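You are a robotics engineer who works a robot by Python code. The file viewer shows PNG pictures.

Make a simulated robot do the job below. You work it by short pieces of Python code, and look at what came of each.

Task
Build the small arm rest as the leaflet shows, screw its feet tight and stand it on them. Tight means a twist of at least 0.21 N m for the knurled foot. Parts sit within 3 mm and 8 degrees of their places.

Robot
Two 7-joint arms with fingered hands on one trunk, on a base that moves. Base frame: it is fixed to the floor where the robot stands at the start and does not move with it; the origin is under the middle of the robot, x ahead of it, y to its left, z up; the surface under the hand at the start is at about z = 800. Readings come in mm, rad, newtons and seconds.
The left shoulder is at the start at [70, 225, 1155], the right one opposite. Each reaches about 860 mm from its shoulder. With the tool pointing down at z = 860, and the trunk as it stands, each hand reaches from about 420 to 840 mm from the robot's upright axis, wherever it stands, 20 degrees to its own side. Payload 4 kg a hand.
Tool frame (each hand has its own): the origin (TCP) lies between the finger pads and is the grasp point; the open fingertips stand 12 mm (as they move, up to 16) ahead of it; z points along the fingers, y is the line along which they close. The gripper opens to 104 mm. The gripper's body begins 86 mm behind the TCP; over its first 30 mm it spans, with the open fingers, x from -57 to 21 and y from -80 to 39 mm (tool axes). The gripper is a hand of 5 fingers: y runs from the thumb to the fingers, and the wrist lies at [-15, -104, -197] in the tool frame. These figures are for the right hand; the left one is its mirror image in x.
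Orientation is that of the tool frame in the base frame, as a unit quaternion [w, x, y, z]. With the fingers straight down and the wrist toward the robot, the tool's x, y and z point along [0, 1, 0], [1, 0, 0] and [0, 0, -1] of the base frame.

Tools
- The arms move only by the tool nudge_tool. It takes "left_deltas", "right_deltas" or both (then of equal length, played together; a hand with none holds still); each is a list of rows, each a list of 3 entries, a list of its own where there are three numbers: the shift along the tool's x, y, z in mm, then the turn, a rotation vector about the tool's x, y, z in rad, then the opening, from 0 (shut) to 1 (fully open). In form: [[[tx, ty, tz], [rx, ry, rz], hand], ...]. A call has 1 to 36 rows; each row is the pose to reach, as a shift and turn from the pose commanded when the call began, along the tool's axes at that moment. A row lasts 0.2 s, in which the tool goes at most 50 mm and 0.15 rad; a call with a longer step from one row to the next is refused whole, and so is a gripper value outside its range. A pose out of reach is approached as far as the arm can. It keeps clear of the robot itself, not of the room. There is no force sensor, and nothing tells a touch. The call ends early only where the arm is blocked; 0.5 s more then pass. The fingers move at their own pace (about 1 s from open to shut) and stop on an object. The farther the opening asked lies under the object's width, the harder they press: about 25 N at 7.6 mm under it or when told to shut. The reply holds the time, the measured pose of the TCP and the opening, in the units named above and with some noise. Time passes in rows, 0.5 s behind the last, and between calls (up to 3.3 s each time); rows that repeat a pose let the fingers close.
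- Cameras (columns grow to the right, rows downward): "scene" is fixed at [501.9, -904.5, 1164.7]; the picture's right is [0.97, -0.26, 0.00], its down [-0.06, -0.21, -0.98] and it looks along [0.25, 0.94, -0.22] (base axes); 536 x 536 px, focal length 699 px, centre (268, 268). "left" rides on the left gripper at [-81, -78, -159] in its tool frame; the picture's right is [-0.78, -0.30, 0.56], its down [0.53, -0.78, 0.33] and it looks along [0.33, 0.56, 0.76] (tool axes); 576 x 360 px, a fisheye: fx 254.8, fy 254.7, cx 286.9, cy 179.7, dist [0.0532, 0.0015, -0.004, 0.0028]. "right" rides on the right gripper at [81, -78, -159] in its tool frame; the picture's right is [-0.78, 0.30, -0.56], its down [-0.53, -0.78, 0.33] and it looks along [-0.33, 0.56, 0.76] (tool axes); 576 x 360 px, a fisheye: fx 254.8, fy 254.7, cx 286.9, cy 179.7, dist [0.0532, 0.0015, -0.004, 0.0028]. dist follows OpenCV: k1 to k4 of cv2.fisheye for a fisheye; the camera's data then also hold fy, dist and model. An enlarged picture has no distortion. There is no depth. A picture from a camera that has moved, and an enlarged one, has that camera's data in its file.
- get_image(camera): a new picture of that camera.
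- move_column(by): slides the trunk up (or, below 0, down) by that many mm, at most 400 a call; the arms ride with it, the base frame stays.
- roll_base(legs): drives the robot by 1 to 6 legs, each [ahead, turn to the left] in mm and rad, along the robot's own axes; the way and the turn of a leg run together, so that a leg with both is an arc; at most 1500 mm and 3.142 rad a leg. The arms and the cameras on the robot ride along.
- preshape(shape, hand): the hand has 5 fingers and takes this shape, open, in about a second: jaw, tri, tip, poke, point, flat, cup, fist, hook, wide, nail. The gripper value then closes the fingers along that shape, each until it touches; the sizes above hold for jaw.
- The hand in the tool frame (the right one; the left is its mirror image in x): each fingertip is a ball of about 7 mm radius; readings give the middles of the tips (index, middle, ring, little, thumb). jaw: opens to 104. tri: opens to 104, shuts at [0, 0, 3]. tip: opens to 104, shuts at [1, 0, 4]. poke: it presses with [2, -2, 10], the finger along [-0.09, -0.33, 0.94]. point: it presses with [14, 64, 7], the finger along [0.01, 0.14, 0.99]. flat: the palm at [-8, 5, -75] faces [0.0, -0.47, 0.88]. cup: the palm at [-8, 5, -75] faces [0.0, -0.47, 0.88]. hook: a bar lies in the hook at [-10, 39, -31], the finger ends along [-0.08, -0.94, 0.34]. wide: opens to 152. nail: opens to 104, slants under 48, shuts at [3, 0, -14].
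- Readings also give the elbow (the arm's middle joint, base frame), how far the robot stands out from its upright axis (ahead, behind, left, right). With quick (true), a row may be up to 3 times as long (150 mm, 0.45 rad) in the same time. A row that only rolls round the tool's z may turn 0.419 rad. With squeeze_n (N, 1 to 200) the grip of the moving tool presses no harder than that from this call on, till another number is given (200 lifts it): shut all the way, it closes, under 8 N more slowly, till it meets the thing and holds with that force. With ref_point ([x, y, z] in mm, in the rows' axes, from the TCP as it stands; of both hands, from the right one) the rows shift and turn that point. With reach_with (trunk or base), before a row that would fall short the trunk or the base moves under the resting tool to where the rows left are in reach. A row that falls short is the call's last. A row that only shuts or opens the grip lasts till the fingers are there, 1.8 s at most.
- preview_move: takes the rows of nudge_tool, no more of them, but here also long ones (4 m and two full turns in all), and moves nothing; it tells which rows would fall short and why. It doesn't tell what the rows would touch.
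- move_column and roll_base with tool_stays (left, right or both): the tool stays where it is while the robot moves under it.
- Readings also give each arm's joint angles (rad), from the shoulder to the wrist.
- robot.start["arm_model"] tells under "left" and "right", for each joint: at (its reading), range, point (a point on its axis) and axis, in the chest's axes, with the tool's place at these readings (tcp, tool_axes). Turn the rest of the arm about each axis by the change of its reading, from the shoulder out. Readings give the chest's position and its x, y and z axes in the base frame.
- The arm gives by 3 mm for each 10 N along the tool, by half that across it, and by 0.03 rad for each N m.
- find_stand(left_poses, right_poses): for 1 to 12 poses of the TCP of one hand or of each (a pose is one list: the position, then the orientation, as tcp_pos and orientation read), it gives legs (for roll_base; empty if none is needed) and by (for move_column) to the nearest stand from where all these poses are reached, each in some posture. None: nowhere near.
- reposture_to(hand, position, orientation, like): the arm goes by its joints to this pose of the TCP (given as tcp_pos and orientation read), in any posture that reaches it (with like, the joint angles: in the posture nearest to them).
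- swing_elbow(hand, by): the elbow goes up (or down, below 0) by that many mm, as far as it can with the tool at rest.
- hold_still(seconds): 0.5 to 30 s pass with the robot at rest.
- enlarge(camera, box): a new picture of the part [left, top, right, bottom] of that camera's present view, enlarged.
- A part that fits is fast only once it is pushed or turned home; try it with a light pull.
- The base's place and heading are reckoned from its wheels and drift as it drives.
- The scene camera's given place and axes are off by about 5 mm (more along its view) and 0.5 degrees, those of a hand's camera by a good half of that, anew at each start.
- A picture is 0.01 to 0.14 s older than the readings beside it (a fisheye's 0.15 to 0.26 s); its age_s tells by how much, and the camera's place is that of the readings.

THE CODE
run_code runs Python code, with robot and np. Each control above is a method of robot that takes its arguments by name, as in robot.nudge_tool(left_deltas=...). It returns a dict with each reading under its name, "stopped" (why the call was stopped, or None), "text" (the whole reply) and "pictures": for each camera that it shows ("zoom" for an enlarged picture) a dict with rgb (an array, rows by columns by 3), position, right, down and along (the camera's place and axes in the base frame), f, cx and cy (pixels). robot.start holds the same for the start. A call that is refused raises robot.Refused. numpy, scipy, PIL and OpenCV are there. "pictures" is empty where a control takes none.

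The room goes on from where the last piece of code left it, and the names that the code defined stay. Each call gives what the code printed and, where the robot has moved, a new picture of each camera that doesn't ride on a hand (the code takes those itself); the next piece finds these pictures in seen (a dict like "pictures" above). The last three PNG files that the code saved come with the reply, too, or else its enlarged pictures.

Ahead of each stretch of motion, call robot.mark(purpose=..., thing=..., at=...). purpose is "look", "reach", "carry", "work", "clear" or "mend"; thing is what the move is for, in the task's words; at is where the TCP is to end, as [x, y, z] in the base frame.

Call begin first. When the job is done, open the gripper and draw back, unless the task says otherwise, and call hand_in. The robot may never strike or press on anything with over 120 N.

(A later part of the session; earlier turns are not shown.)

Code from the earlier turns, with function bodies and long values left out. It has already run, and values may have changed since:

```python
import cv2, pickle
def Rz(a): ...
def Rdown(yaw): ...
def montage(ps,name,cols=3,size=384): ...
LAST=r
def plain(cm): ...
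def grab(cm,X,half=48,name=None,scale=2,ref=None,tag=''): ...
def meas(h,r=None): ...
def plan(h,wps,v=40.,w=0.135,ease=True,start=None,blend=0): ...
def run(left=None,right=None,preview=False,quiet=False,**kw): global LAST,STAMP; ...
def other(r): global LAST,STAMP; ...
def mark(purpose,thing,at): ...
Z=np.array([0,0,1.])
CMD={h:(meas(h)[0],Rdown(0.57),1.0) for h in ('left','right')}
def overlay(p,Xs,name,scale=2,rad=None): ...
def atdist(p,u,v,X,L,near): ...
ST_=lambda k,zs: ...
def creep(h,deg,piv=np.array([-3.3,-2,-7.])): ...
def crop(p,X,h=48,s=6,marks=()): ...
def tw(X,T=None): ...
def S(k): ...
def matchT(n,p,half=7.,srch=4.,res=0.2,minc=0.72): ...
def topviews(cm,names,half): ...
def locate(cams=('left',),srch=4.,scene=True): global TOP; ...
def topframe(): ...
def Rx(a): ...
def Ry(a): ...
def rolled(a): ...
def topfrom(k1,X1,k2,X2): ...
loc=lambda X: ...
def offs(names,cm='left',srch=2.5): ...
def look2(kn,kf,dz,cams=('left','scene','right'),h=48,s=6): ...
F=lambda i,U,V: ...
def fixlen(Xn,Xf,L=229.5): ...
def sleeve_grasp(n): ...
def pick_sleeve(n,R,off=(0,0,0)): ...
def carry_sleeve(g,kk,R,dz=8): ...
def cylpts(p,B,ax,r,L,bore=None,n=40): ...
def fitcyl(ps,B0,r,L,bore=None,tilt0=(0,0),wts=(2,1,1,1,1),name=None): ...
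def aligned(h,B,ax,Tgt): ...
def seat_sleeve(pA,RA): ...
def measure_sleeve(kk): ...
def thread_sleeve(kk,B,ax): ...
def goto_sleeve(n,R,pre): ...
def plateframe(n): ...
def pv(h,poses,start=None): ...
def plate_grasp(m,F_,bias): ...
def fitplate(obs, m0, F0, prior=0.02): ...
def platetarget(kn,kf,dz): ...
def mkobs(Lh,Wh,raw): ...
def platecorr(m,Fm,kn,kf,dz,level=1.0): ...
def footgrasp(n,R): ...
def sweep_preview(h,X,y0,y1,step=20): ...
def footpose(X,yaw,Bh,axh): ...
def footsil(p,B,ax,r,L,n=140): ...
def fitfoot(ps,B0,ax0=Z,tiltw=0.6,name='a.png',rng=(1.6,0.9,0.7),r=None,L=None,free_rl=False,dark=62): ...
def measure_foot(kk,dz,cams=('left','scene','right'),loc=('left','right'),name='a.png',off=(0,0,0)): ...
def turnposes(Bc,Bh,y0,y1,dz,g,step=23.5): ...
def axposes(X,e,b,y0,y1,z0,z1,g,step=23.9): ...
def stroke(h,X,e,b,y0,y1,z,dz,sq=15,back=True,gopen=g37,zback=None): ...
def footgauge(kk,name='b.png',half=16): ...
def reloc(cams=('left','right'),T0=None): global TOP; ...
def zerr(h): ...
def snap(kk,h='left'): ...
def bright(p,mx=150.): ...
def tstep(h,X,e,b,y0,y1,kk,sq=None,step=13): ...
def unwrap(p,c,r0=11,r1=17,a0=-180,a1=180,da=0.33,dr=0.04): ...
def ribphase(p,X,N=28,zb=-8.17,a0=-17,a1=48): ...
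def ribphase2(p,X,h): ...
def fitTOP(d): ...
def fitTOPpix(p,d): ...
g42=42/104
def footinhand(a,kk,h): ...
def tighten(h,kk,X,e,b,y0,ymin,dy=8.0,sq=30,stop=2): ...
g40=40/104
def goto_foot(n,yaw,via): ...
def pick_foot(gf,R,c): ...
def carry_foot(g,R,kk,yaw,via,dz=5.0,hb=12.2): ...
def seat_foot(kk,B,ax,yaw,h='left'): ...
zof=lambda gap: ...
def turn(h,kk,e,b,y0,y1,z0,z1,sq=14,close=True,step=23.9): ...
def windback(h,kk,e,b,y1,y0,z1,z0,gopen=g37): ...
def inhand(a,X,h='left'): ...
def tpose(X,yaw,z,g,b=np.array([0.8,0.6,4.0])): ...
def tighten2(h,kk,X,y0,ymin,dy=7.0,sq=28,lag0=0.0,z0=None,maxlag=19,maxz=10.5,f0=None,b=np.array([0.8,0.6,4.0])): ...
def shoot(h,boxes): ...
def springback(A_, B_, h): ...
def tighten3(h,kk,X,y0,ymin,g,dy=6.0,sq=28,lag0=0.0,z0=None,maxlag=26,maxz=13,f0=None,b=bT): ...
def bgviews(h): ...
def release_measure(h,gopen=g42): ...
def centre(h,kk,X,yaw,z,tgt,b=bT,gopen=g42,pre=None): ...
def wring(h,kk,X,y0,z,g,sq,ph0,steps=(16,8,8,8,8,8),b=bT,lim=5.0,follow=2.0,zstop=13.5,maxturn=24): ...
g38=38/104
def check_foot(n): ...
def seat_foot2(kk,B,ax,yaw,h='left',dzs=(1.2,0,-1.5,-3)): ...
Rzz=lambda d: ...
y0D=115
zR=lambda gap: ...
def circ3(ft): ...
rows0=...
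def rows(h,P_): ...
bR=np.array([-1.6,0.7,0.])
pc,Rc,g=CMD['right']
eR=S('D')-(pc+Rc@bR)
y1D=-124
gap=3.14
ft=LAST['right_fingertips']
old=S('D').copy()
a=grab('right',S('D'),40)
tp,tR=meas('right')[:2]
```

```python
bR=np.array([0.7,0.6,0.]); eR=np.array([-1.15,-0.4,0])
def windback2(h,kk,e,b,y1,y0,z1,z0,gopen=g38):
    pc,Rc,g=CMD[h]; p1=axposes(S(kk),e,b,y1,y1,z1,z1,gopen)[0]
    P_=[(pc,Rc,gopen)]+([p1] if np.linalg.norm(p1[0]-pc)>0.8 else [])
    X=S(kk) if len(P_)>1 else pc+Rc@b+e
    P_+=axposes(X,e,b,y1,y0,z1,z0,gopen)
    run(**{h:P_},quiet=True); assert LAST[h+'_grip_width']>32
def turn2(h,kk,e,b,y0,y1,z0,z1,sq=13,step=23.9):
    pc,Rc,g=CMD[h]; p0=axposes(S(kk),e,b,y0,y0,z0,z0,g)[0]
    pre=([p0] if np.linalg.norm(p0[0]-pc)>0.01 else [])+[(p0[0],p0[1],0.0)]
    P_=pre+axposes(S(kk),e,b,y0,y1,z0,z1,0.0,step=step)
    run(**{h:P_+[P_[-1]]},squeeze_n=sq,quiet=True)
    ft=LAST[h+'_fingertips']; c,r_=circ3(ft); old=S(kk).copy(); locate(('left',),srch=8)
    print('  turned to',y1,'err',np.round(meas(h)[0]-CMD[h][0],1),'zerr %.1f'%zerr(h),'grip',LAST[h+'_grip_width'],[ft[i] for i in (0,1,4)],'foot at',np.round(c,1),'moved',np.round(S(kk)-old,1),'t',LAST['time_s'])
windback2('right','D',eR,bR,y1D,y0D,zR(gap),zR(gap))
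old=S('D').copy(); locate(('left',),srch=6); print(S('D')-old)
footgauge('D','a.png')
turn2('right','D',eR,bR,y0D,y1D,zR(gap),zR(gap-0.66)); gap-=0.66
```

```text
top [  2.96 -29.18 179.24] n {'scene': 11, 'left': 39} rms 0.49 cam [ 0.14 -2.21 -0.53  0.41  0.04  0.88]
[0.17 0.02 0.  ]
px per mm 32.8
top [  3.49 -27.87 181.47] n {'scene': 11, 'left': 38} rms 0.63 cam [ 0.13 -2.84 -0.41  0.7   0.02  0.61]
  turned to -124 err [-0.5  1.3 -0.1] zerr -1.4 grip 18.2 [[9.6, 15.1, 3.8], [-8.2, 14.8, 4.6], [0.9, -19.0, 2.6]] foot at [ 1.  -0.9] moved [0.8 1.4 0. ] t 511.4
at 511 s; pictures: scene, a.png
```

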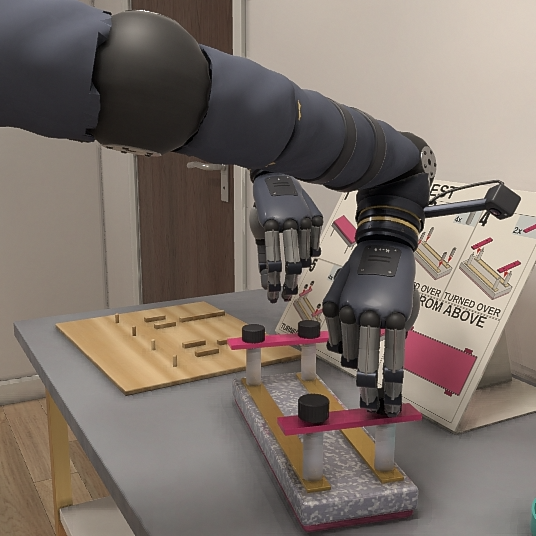

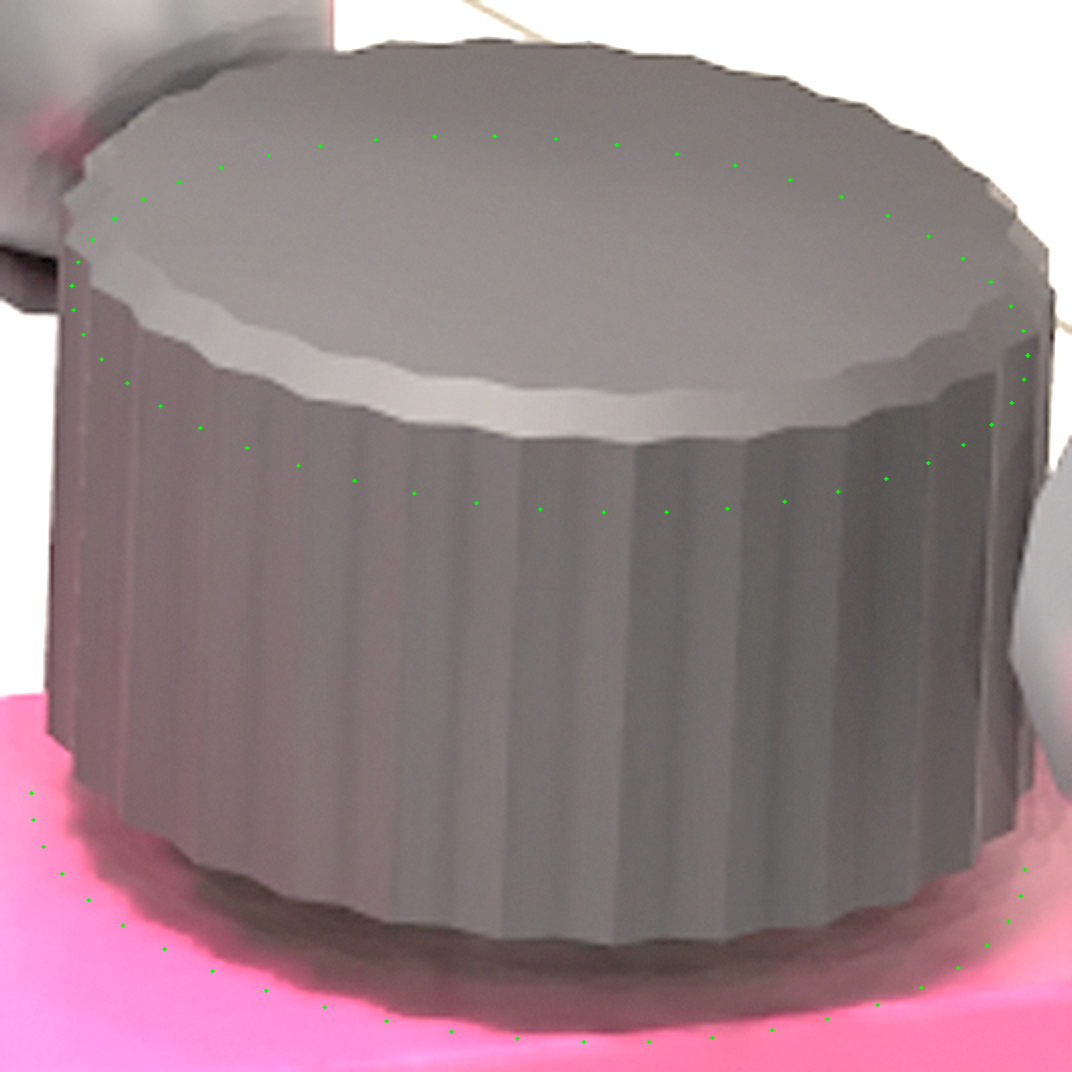

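```python
gap=2.4
for i in range(3):
    windback2('right','D',eR,bR,y1D,y0D,zR(gap),zR(gap))
    turn2('right','D',eR,bR,y0D,y1D,zR(gap),zR(gap-0.66)); gap-=0.66
    c,_=circ3(LAST['right_fingertips']); assert abs(c[0])<5.5 and LAST['right_grip_width']>15
windback2('right','D',eR,bR,y1D,y0D,zR(gap),zR(gap))
locate(('left',),srch=6)
footgauge('D','a.png'); print(gap,S('D'))
```

```text
top [  6.18 -27.98 191.12] n {'scene': 13, 'left': 38} rms 0.73 cam [ 0.23 -3.49 -0.51  0.88 -0.06  1.66]
  turned to -124 err [1.  0.1 0.1] zerr -1.4 grip 17.8 [[8.8, 16.7, 3.9], [-9.2, 12.7, 4.2], [0.3, -20.3, 2.0]] foot at [ 3.4 -1.5] moved [3.8 0.2 0. ] t 520.5
top [  9.02 -29.91 200.78] n {'scene': 13, 'left': 38} rms 0.67 cam [ 0.27 -3.28 -0.55  0.59 -0.15 -0.19]
  turned to -124 err [ 0.6 -0.2 -0.5] zerr -1.4 grip 17.2 [[8.8, 15.6, 4.5], [-9.5, 13.9, 2.9], [-0.1, -19.7, 2.8]] foot at [ 1.1 -1.2] moved [ 3.9 -1.6  0. ] t 530.1
top [ 10.49 -30.81 206.82] n {'scene': 13, 'left': 38} rms 0.52 cam [ 0.22 -2.3  -0.6   0.46  0.02  0.22]
  turned to -124 err [ 1.3  0.7 -1.2] zerr 3.0 grip 18.7 [[9.2, 16.5, 3.8], [-9.3, 14.3, 3.1], [0.8, -19.1, 2.9]] foot at [ 1.8 -0.6] moved [ 2.2 -0.7  0. ] t 538.6
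top [ 10.47 -30.79 206.76] n {'scene': 14, 'left': 37} rms 0.47 cam [-0.1  -2.2  -0.45  0.74  0.33 -0.29]
px per mm 32.7
0.4199999999999996 [ 769.81 -354.03  900.47]
at 543 s; pictures: scene, a.png
```

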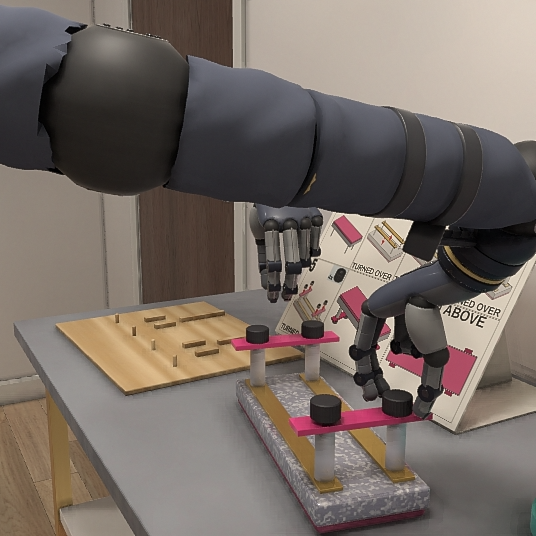

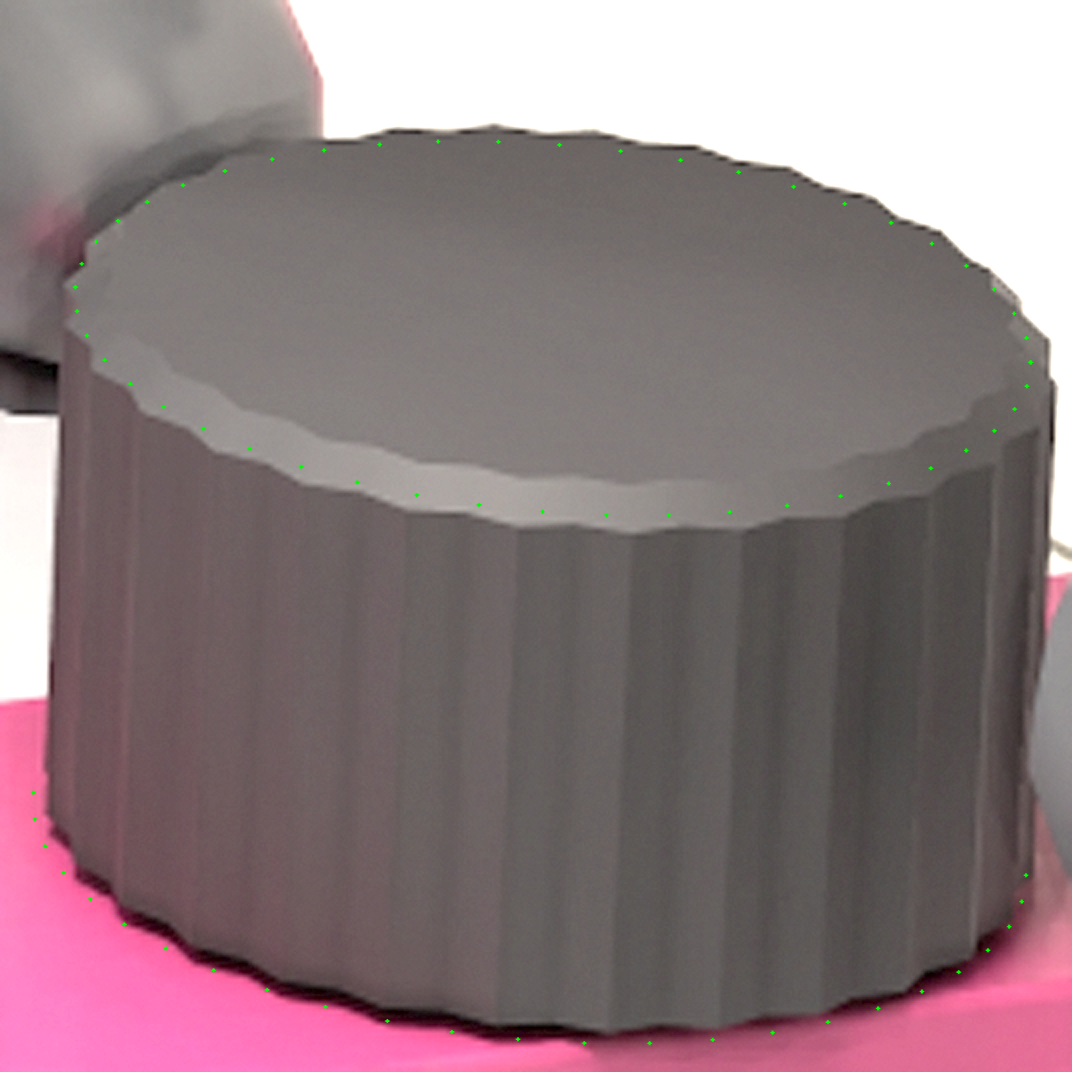

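```python
turn2('right','D',eR,bR,y0D,-66,zR(0.4),zR(0))
pc,Rc,_=CMD['right']
for y0,y1 in ((170,-115),(190,-110),(160,-125),(150,-135)):
    P_=[(pc+Z*25,Rc,g40),(S('C')+Z*40,Rdown(20),g40),(S('C')+Z*35,Rdown(100),g40),(S('C')+Z*25,Rdown(y0),g40),(S('C')+Z*8,Rdown(y0),g40)]+axposes(S('C'),eR,bR,y0,y1,908,907,0.0)+axposes(S('C'),eR,bR,y1,y0,907,907,0.0)[:2]
    r=robot.preview_move(right_deltas=rows('right',P_)); print(y0,y1,r['text'].split('\n')[0][:300])
footgauge('D','a.png')
```

```text
top [ 11.29 -31.31 209.18] n {'scene': 12, 'left': 38} rms 0.42 cam [ 0.25 -1.49 -0.83  1.26 -0.12  0.99]
  turned to -66 err [ 0.9 -1.6  0.8] zerr -4.1 grip 21.2 [[9.1, 18.0, 4.8], [-8.9, 16.7, 3.6], [1.4, -17.7, 3.2]] foot at [1.3 1. ] moved [ 1.1 -0.4  0. ] t 546.6
170 -115 every row is in reach
190 -110 every row is in reach
160 -125 every row is in reach
150 -135 every row is in reach
px per mm 32.7
at 547 s; pictures: scene, a.png
```

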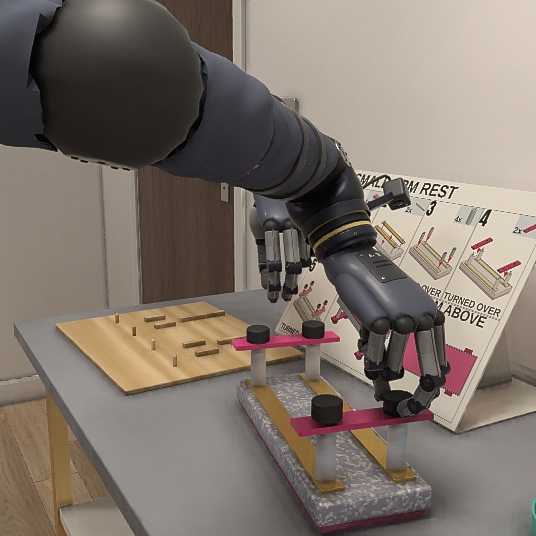

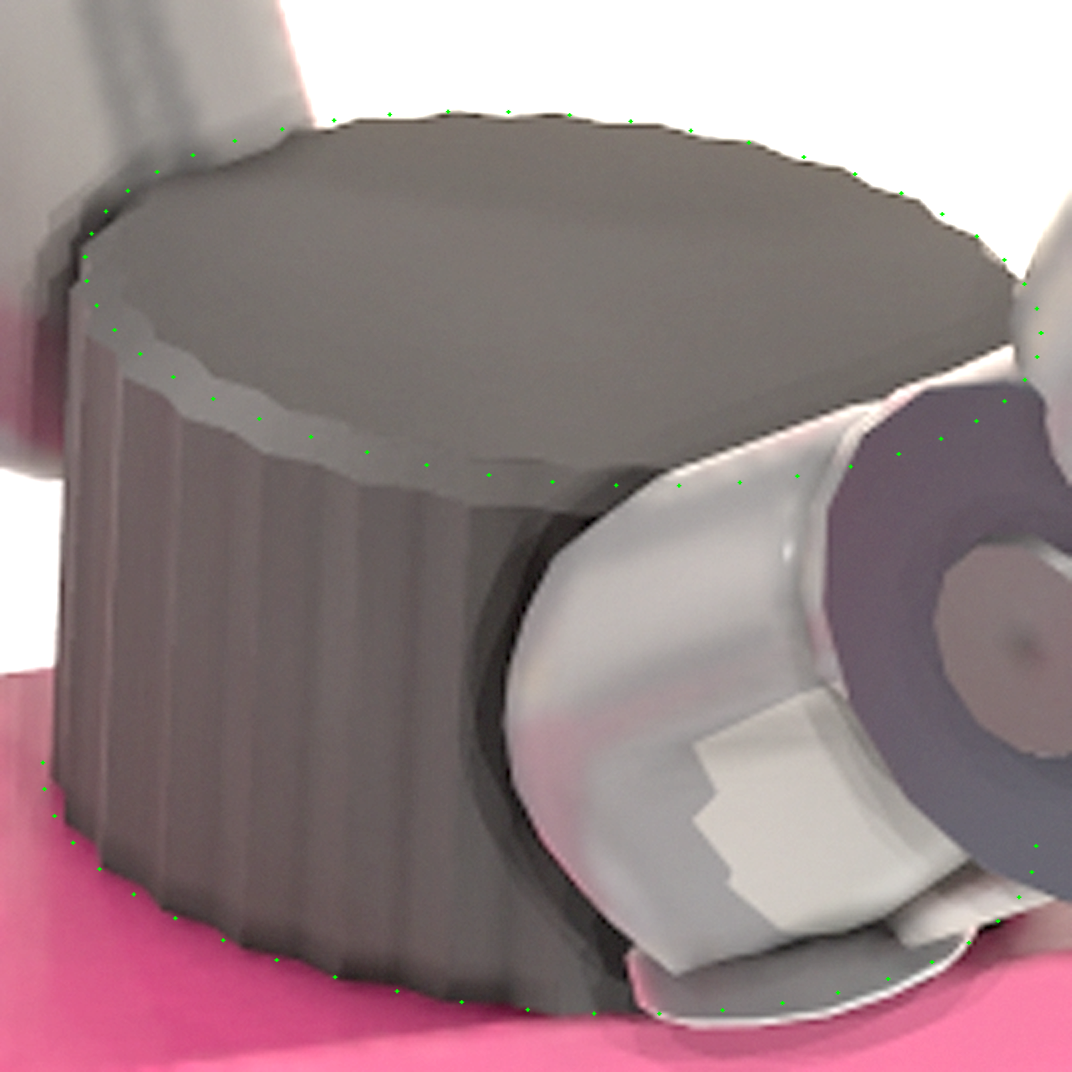

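```python
y0C,y1C=165,-113; gap=3.75
pc,Rc,_=CMD['right']
pC=axposes(S('C'),eR,bR,-40,-40,zR(gap),zR(gap),g38)[0]
mark('reach','knurled foot',pC[0])
P_=[(pc,Rc,g40)]+plan('right',[(pc+Z*26,Rdown(-60),g40,16),(pC[0]+Z*22,Rdown(-44),g40,26),(pC[0],pC[1],g38,12)],v=26,blend=0.6,start=(pc,Rc,g40))
P_+=axposes(S('C'),eR,bR,-40,y0C,zR(gap),zR(gap),g38)
r=robot.preview_move(right_deltas=rows('right',P_)); print(len(P_),r['text'].split('\n')[0][:300])
print(np.round([p[0] for p in P_[:12]],1))
```

```text
18 every row is in reach
[[ 770.1 -353.4  906.4]
 [ 770.1 -353.4  913.4]
 [ 768.9 -353.4  926.6]
 [ 755.5 -354.1  932.2]
 [ 733.  -355.2  932.1]
 [ 711.4 -356.2  931.4]
 [ 701.6 -356.7  925.4]
 [ 701.4 -356.7  915. ]
 [ 701.4 -356.7  909.8]
 [ 701.5 -357.1  909.8]
 [ 701.8 -357.3  909.8]
 [ 702.1 -357.5  909.8]]
at 547 s; pictures: scene
```

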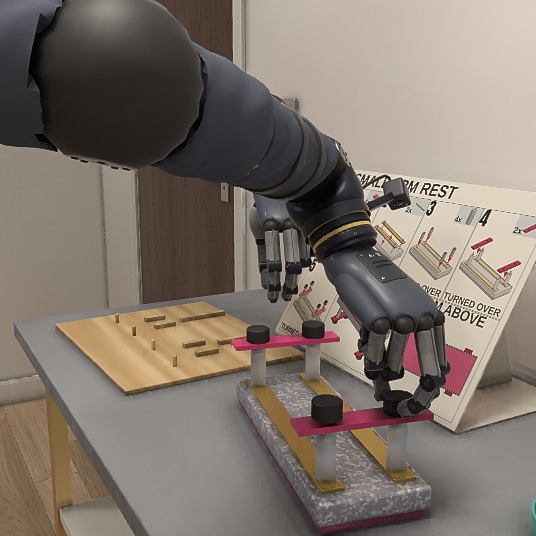

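```python
P_=[(pc,Rc,g40)]+plan('right',[(pc+Z*27,Rdown(-60),g40,16),(pC[0]+Z*24,Rdown(-44),g40,24),(pC[0],pC[1],g40,9)],v=24,blend=0.4,start=(pc,Rc,g40))
P_+=axposes(S('C'),eR,bR,-40,y0C,zR(gap),zR(gap),g38)
run(right=P_)
old=S('C').copy(); locate(('left',),srch=6); print(S('C')-old)
footgauge('C','a.png')
mark('work','knurled foot',pC[0])
turn2('right','C',eR,bR,y0C,y1C,zR(gap),zR(gap-0.77)); gap-=0.77
```

```text
right tcp [ 703.4 -355.3  909.8] err [0.33 0.76 0.02] rot err mrad [0.37 2.8  0.81] grip 37.7 elbow [533.3, -482.0, 1188.2] chest z 1235.8 t 552.8
top [ 11.28 -31.26 207.84] n {'scene': 4, 'left': 37} rms 0.46 cam [ 0.33 -1.49 -0.7   1.44 -0.29  0.62]
[-0.16  0.09  0.  ]
px per mm 33.6
top [ 12.48 -29.27 211.01] n {'scene': 8, 'left': 38} rms 0.48 cam [ 0.27 -2.04 -0.28  0.41 -0.24  1.51]
  turned to -113 err [-0.1  1.  -0.3] zerr 4.7 grip 17.7 [[9.0, 14.2, 3.7], [-9.3, 13.5, 4.3], [-0.1, -20.2, 2.4]] foot at [ 0.5 -1.9] moved [1.6 1.9 0. ] t 558.2
at 558 s; pictures: scene, a.png
```

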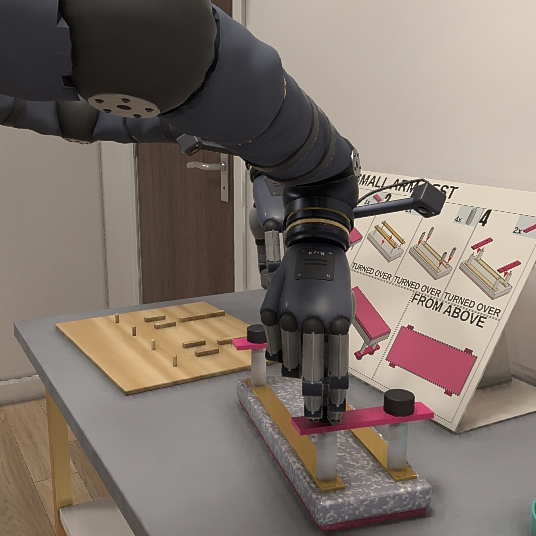

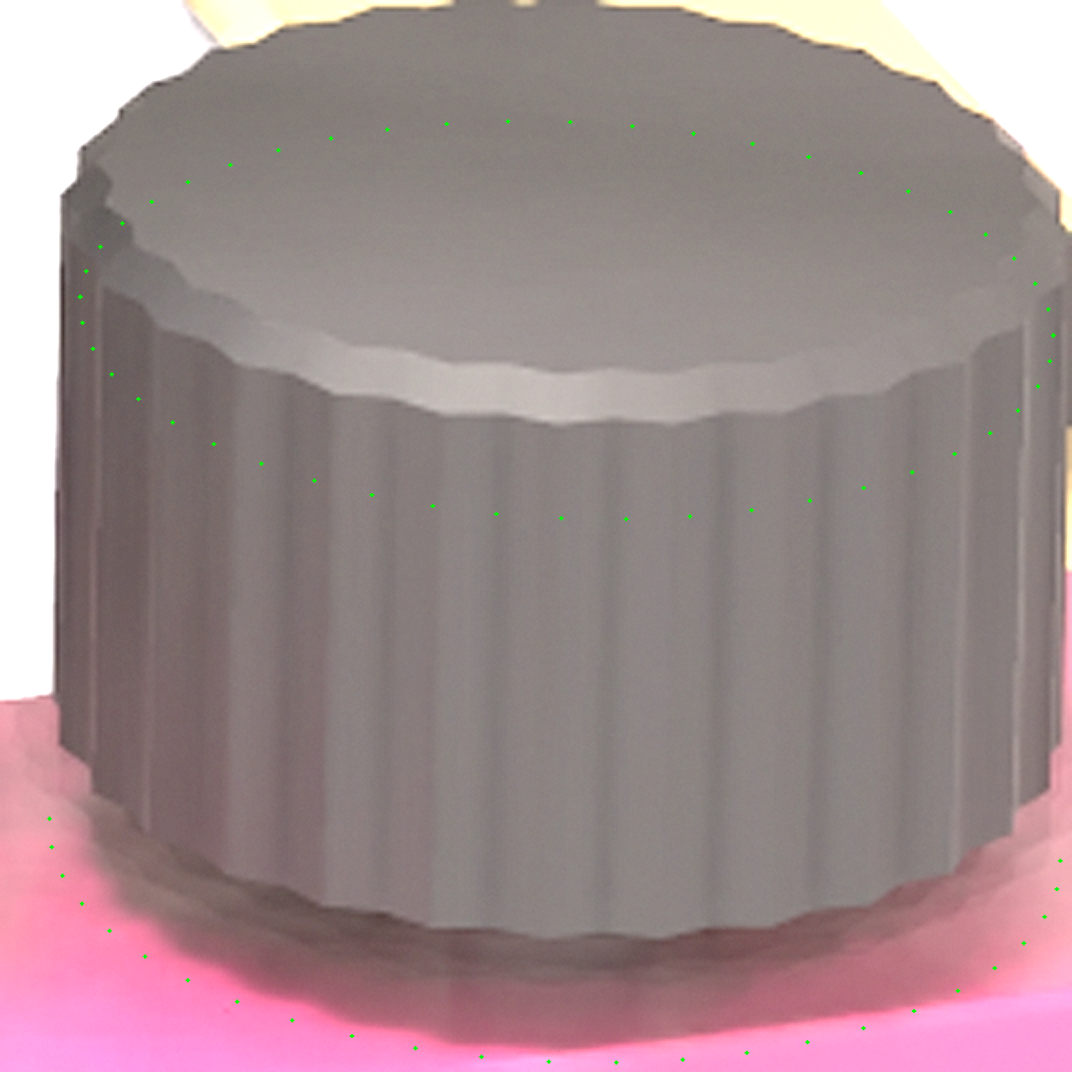

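```python
bR=np.array([0.3,0.3,0.])
for i in range(3):
    windback2('right','C',eR,bR,y1C,y0C,zR(gap),zR(gap))
    turn2('right','C',eR,bR,y0C,y1C,zR(gap),zR(gap-0.77)); gap-=0.77
    c,_=circ3(LAST['right_fingertips']); assert abs(c[0])<5.5 and LAST['right_grip_width']>15
windback2('right','C',eR,bR,y1C,y0C,zR(gap),zR(gap))
locate(('left',),srch=6)
footgauge('C','a.png'); print(gap,S('C'))
```

```text
top [ 14.02 -27.64 216.33] n {'scene': 8, 'left': 38} rms 0.38 cam [ 0.61 -1.14 -0.38  0.09 -0.71  0.69]
  turned to -113 err [ 0.7 -0.3  1. ] zerr -1.2 grip 18.3 [[8.5, 14.8, 3.6], [-8.3, 14.1, 2.7], [0.0, -19.0, 2.8]] foot at [ 0.8 -1.2] moved [2.2 1.5 0. ] t 567.8
top [ 14.75 -27.47 219.43] n {'scene': 11, 'left': 38} rms 0.48 cam [ 0.25 -2.07 -0.33  0.11 -0.24  1.43]
  turned to -113 err [-0.   0.  -1.1] zerr 0.8 grip 19.0 [[9.5, 16.3, 3.5], [-8.1, 15.3, 4.0], [-0.6, -18.7, 3.6]] foot at [ 1.6 -0.4] moved [1.1 0.1 0. ] t 577.0
top [ 16.23 -27.07 227.23] n {'scene': 11, 'left': 39} rms 0.55 cam [ 0.24 -2.44 -0.33  0.19 -0.13  1.34]
  turned to -113 err [ 1.6  1.  -0.5] zerr 0.8 grip 20.4 [[9.0, 15.6, 4.3], [-9.1, 16.3, 2.8], [1.4, -18.9, 3.4]] foot at [-0.7 -0.4] moved [2.4 0.2 0. ] t 587.0
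top [ 16.3  -27.02 226.56] n {'scene': 4, 'left': 39} rms 0.42 cam [ 0.19 -1.53 -0.33 -0.   -0.03  0.22]
px per mm 33.3
0.6699999999999999 [ 708.19 -353.2   900.47]
at 592 s; pictures: scene, a.png
```

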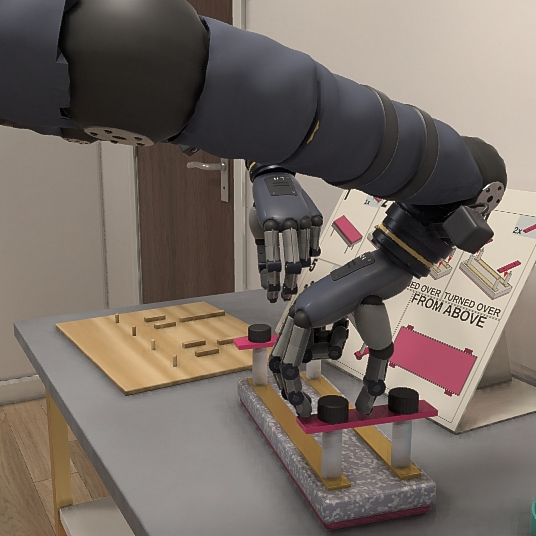

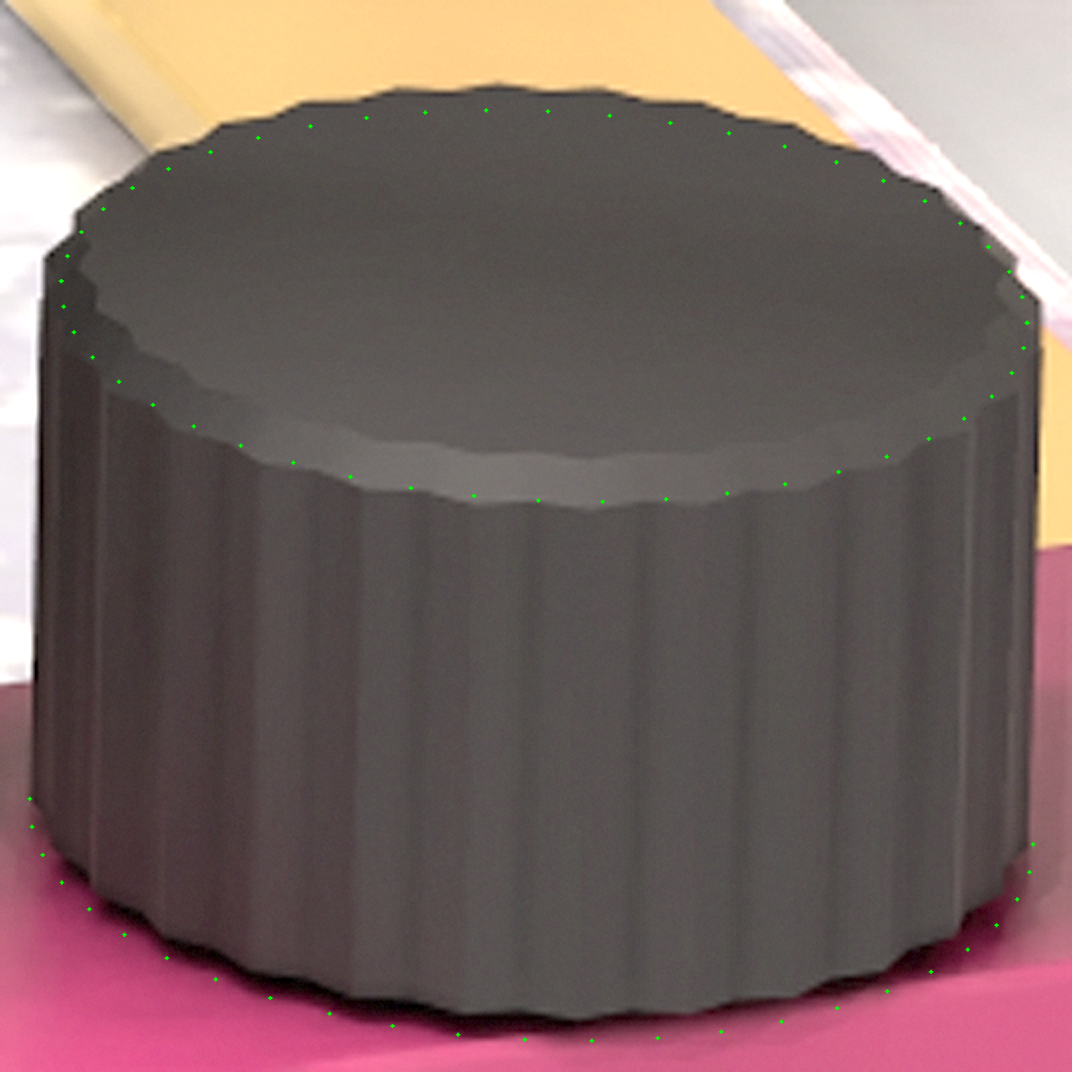

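```python
turn2('right','C',eR,bR,y0C,y1C,zR(0.67),zR(0))
M=(S('A')+S('B'))/2; u=S('B')-S('A'); yawT=np.degrees(np.arctan2(u[1],u[0])); print(M,yawT)
a=grab('left',M-8*Z,70); overlay(a,[S('A')+7.4*Z,S('B')+7.4*Z,M-8.17*Z],'a.png',1)
```

```text
top [ 17.01 -28.01 231.64] n {'scene': 11, 'left': 38} rms 0.73 cam [-0.09 -3.53 -0.06 -0.93  0.2   1.64]
  turned to -113 err [-0.5 -1.6 -1.1] zerr -1.2 grip 19.7 [[8.0, 17.0, 3.7], [-7.6, 16.2, 4.8], [-0.2, -18.0, 2.3]] foot at [1.  0.2] moved [ 1.3 -1.1  0. ] t 597.4
[ 731.73 -123.34  900.47] 3.085435795775336
at 597 s; pictures: scene, a.png
```

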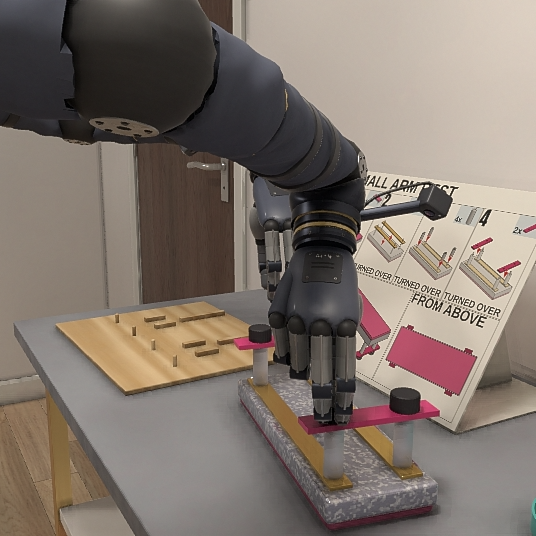

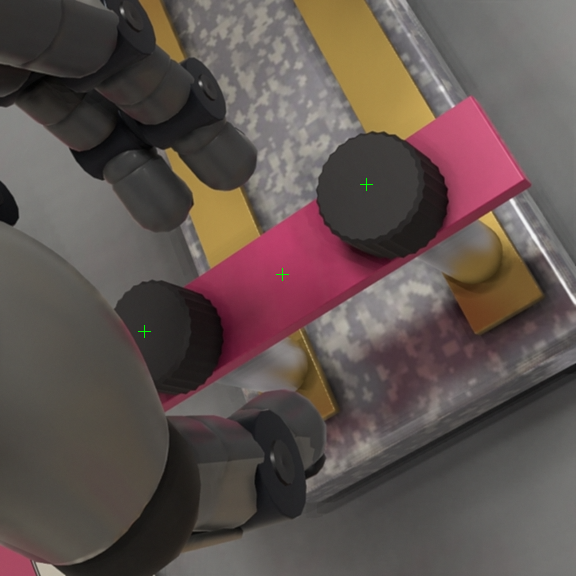

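```python
RS=Rdown(-90+yawT); pM=np.array([M[0]+2.6,M[1]+3.6,891.6])
mark('reach','cross plate',pM)
PL=plan('left',[(pM+np.array([0,3,30.]),RS,g42),(pM,RS,g40,12)],v=26,blend=0.6)
pc,Rc,_=CMD['right']; yT0=85
PR=[(pc,Rc,g40)]+axposes(pc+Rc@bR+eR,eR,bR,y1C,yT0,zR(0),zR(0),g40)
run(left=PL,right=PR)
old=S('C').copy(); locate(('left',),srch=6); print(S('C')-old)
tp,tR=meas('left')[:2]; tips=[tp+tR@np.array(LAST['left_fingertips'][i]) for i in (0,1,4)]; print(np.round(np.array(tips)-M,1))
montage([grab('left',M-10*Z,55)['rgb'],grab('scene',M-10*Z,55)['rgb'],grab('right',M-10*Z,70)['rgb'],cv2.resize(plain('right')['rgb'],(576,360))],'a.png',2,576)
```

```text
left tcp [ 730.8 -122.   893.2] err [-3.53 -2.26  1.6 ] rot err mrad [-2.11  3.94  4.13] grip 41.7 elbow [508.6, 183.8, 1129.9] chest z 1232.3 t 601.6
right tcp [ 709.2 -353.5  905.7] err [-0.41 -0.37 -0.7 ] rot err mrad [ 4.   -0.17 -0.76] grip 39.3 elbow [462.0, -608.4, 1198.4] chest z 1232.3 t 601.6
top [ 17.11 -28.49 233.27] n {'scene': 12, 'left': 31} rms 0.39 cam [ 0.69 -1.45 -0.33  0.74 -0.52 -0.41]
[ 0.29 -0.52  0.  ]
[[ -8.2 -26.1 -10.6]
 [  9.3 -25.  -10.8]
 [ -3.1  29.8 -10. ]]
at 602 s; pictures: scene, a.png
```

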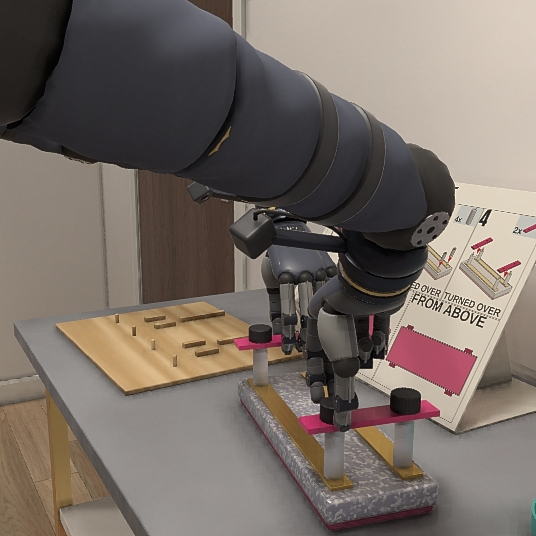

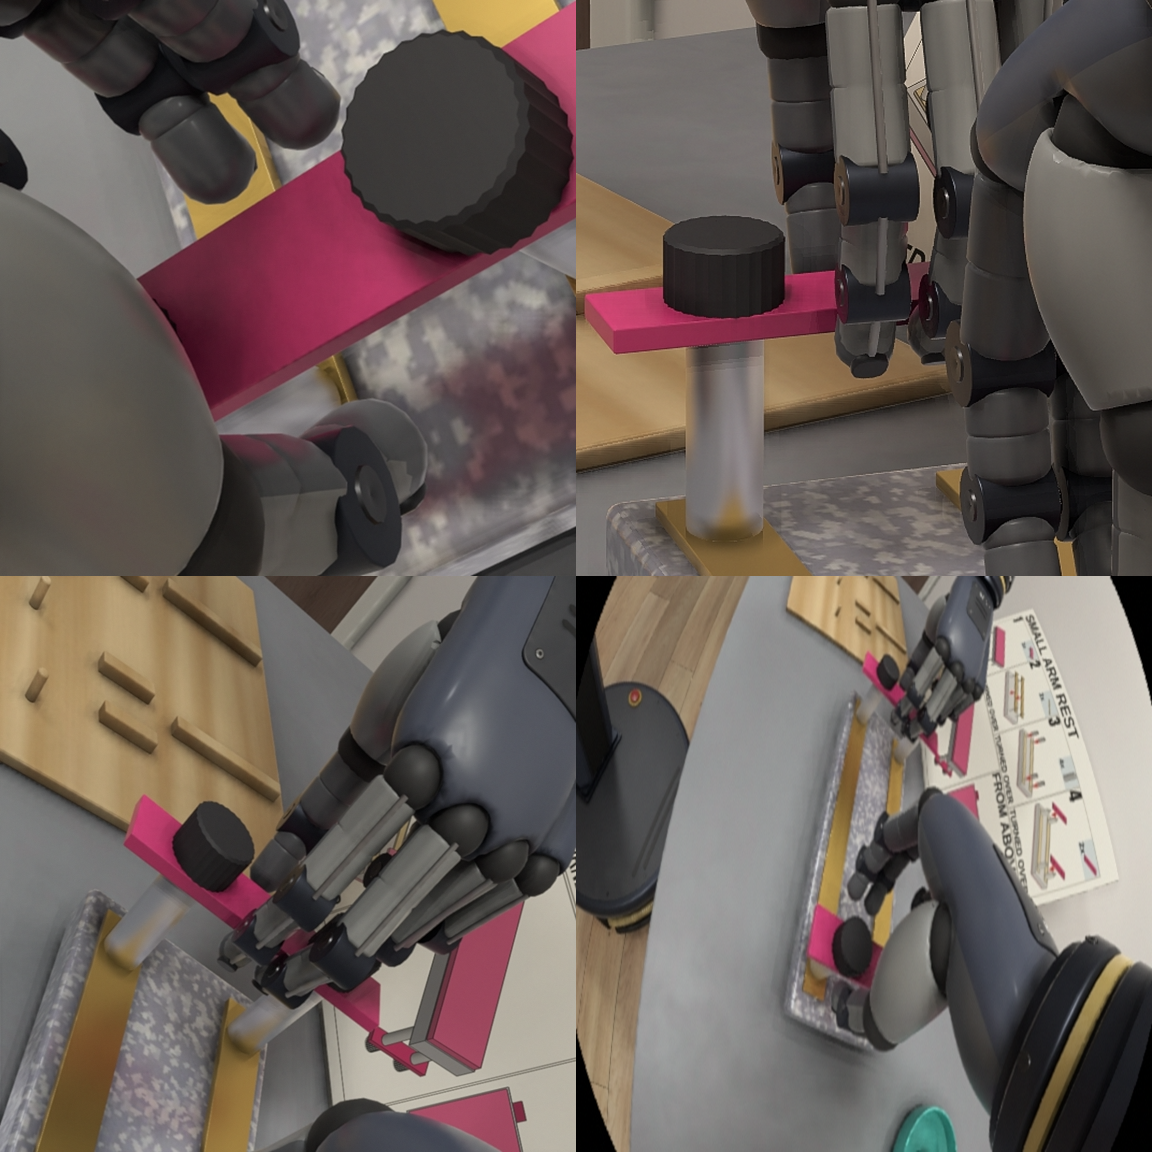

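```python
mark('work','cross plate',pM)
pcL,RcL,_=CMD['left']; pc,Rc,_=CMD['right']
run(left=[(pcL,RcL,0.0)],squeeze_n=16)
print(LAST['left_fingertips'])
mark('reach','knurled foot',S('C')+3*Z)
run(right=[(pc+Z*12,Rc,0.5),(pc+Z*26,Rc,0.6)])
r=other(robot.preshape(shape='tip',hand='right')); CMD['right']=(CMD['right'][0],CMD['right'][1],1.0)
print(LAST['right_fingertips'])
old=S('C').copy(); locate(('left',),srch=6); print(S('C')-old)
montage([grab('left',M-10*Z,55)['rgb'],grab('scene',M-10*Z,55)['rgb'],grab('right',S('C'),70)['rgb'],grab('scene',S('C')+10*Z,70)['rgb']],'a.png',2,576)
```

```text
left tcp [ 731.9 -124.1  900.5] err [-2.43 -4.36  8.9 ] rot err mrad [-9.94 -2.27  0.14] grip 11.5 elbow [510.1, 185.2, 1134.6] chest z 1231.7 t 603.1
[[-9.8, 11.7, 4.1], [9.5, 13.7, 5.8], [24.7, -7.8, -53.9], [37.4, -9.6, -61.8], [-0.3, -16.1, 2.6]]
right tcp [ 710.1 -353.7  932. ] err [ 0.49 -0.57 -0.4 ] rot err mrad [ 3.91 -2.17 -0.76] grip 61.9 elbow [457.7, -610.1, 1208.9] chest z 1232.3 t 604.1
[[-0.5, 58.2, 2.2], [-9.1, -4.1, -43.3], [-25.3, -7.0, -56.4], [-35.4, -8.1, -62.1], [0.1, -59.2, 1.0]]
top [ 13.7  -28.56 255.51] n {'scene': 12, 'left': 0} rms 1.82 cam [0. 0. 0. 0. 0. 0.]
[-0.81 -0.67  0.  ]
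at 616 s; pictures: scene, a.png
```

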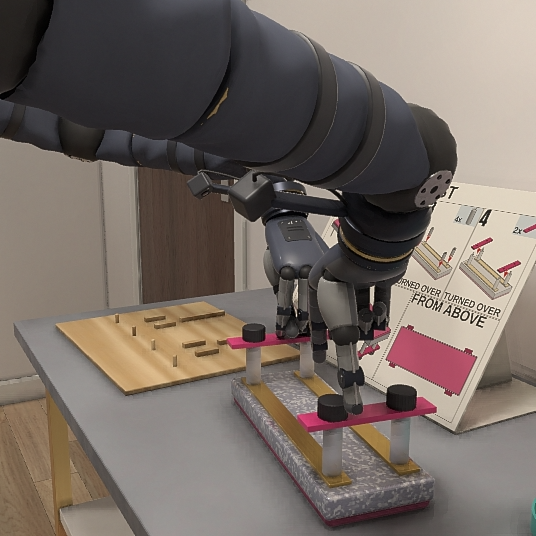

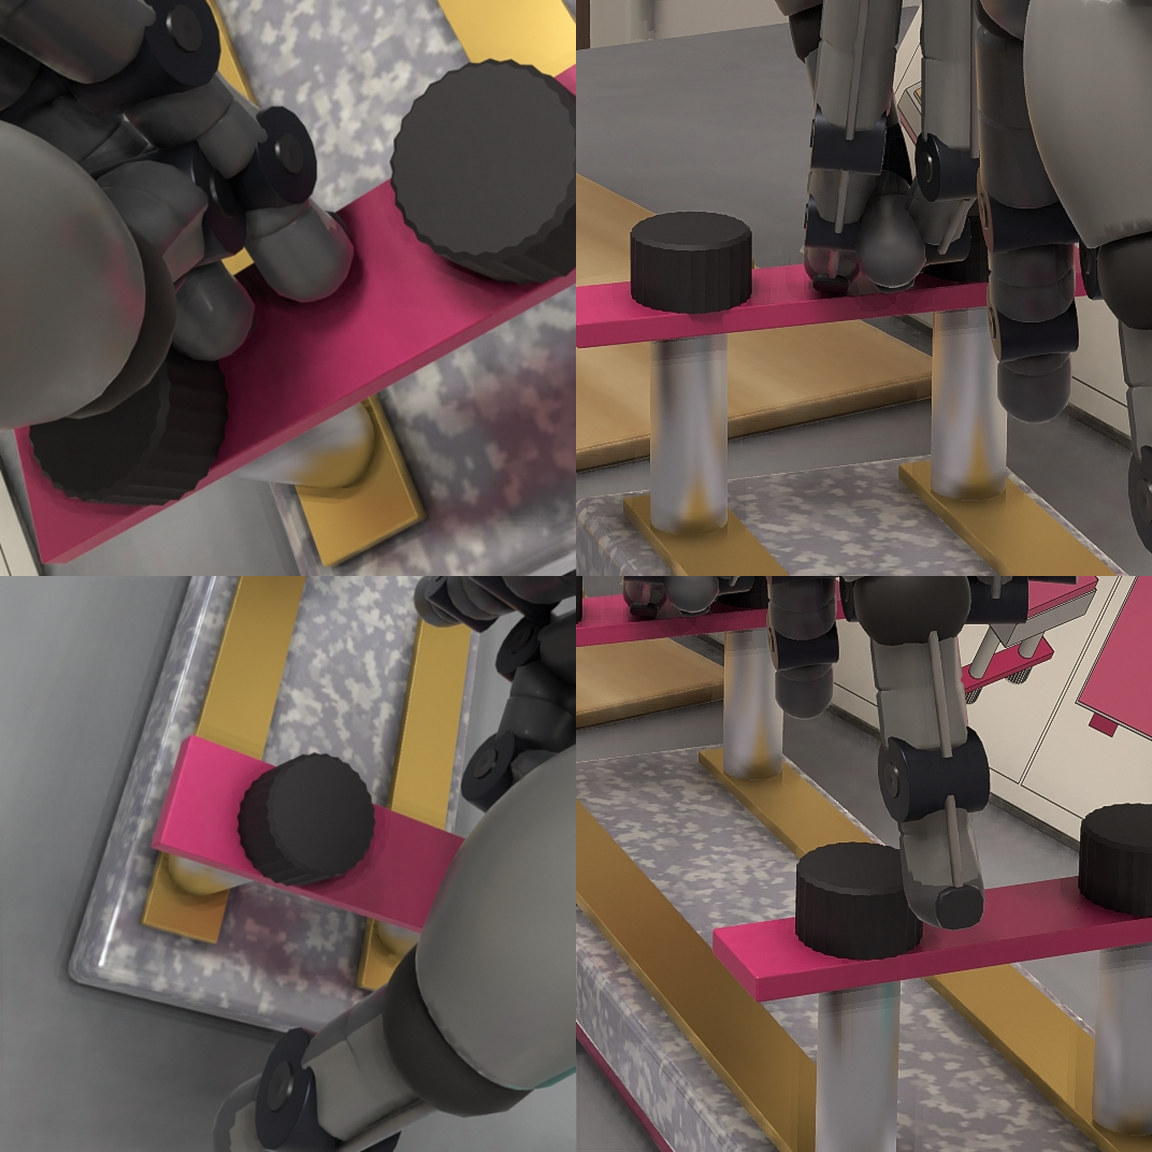

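```python
print(LAST['left_fingertips'],np.round(meas('left')[0]-CMD['left'][0],1),LAST['left_grip_width'])
locate(('right',),srch=10); locate(('right',),srch=5)
print([np.round(S(k),1) for k in 'ABCD'])
p=grab('scene',(S('A')+S('D'))/2-20*Z,130); overlay(p,[S(k)+7.4*Z for k in 'ABCD'],'a.png',2)
a=grab('right',S('C'),40); print(ribphase2(a,S('C'),'right'))
```

```text
[[-8.9, -3.9, -0.3], [9.9, -4.3, -1.7], [24.2, -6.8, -62.1], [37.3, -7.6, -67.0], [-0.8, 16.0, -6.1]] [-1.2 -3.7  7.6] 0.2
top [ 13.73 -21.18 262.02] n {'scene': 12, 'right': 2} rms 0.48 cam [ 0.44 -0.47  0.11 -0.72 -0.84 -0.56]
top [ 13.73 -21.18 262.02] n {'scene': 0, 'right': 0} rms 0.0 cam [0. 0. 0. 0. 0. 0.]
[array([ 690.2, -119.7,  900.5]), array([ 759.7, -113.8,  900.5]), array([ 709.8, -348.3,  900.5]), array([ 779.3, -342.1,  900.5])]
(np.float64(0.0), np.float64(0.0), np.float64(1.070000000000002), np.float64(-149.1345083651449), array([  8.49, -17.26,  -8.17]))
at 635 s; pictures: a.png
```

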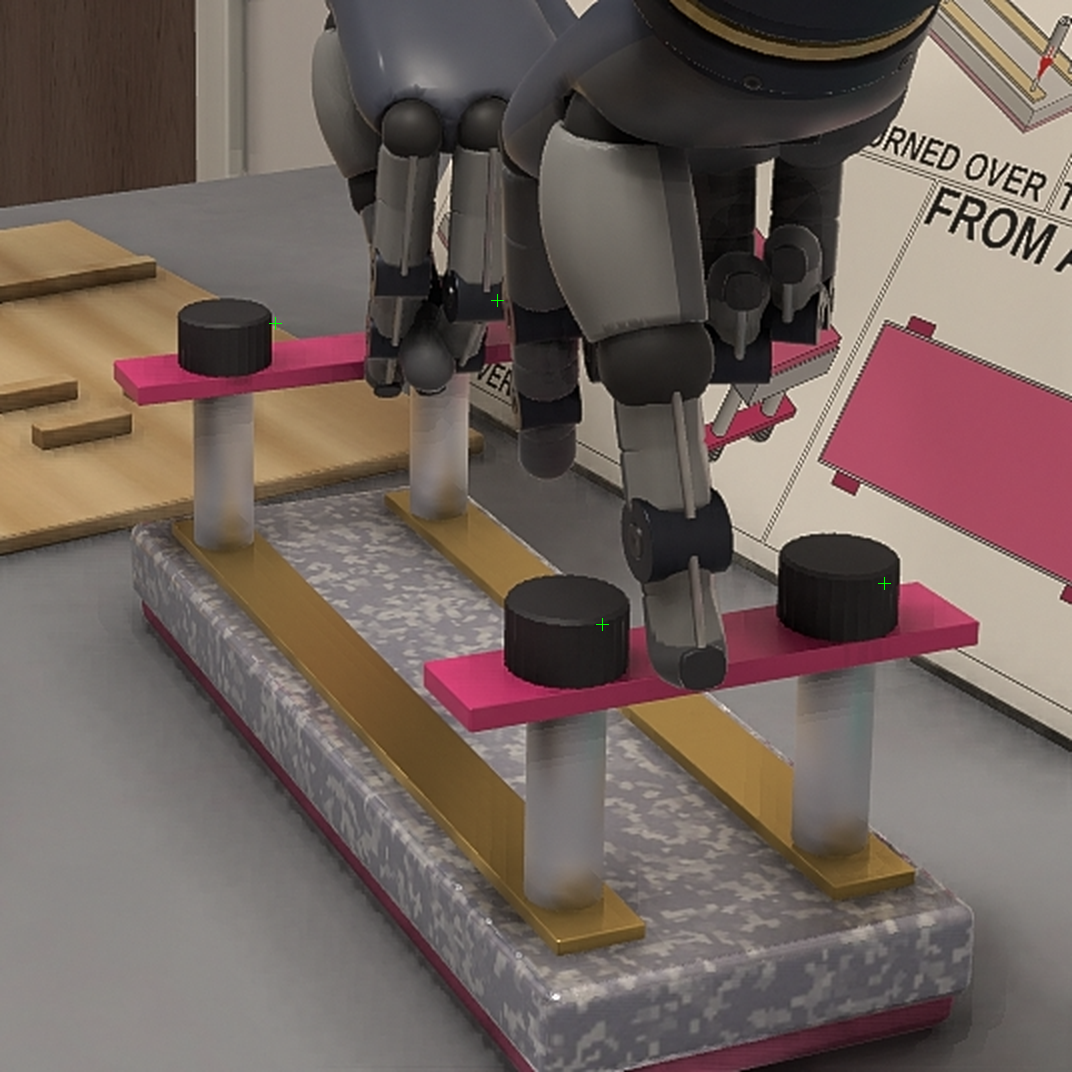

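```python
p1=plain('scene'); 
ps=[grab('scene',np.array([745,-385,812.]),75),grab('scene',np.array([690,-110,840.]),75),grab('left',M-10*Z,70),plain('right')]
montage([p['rgb'] for p in ps],'a.png',2,576)
print(robot.get_image(camera='scene')['text'][:700])
```

```text
taken
at 643 s; pictures: a.png
```

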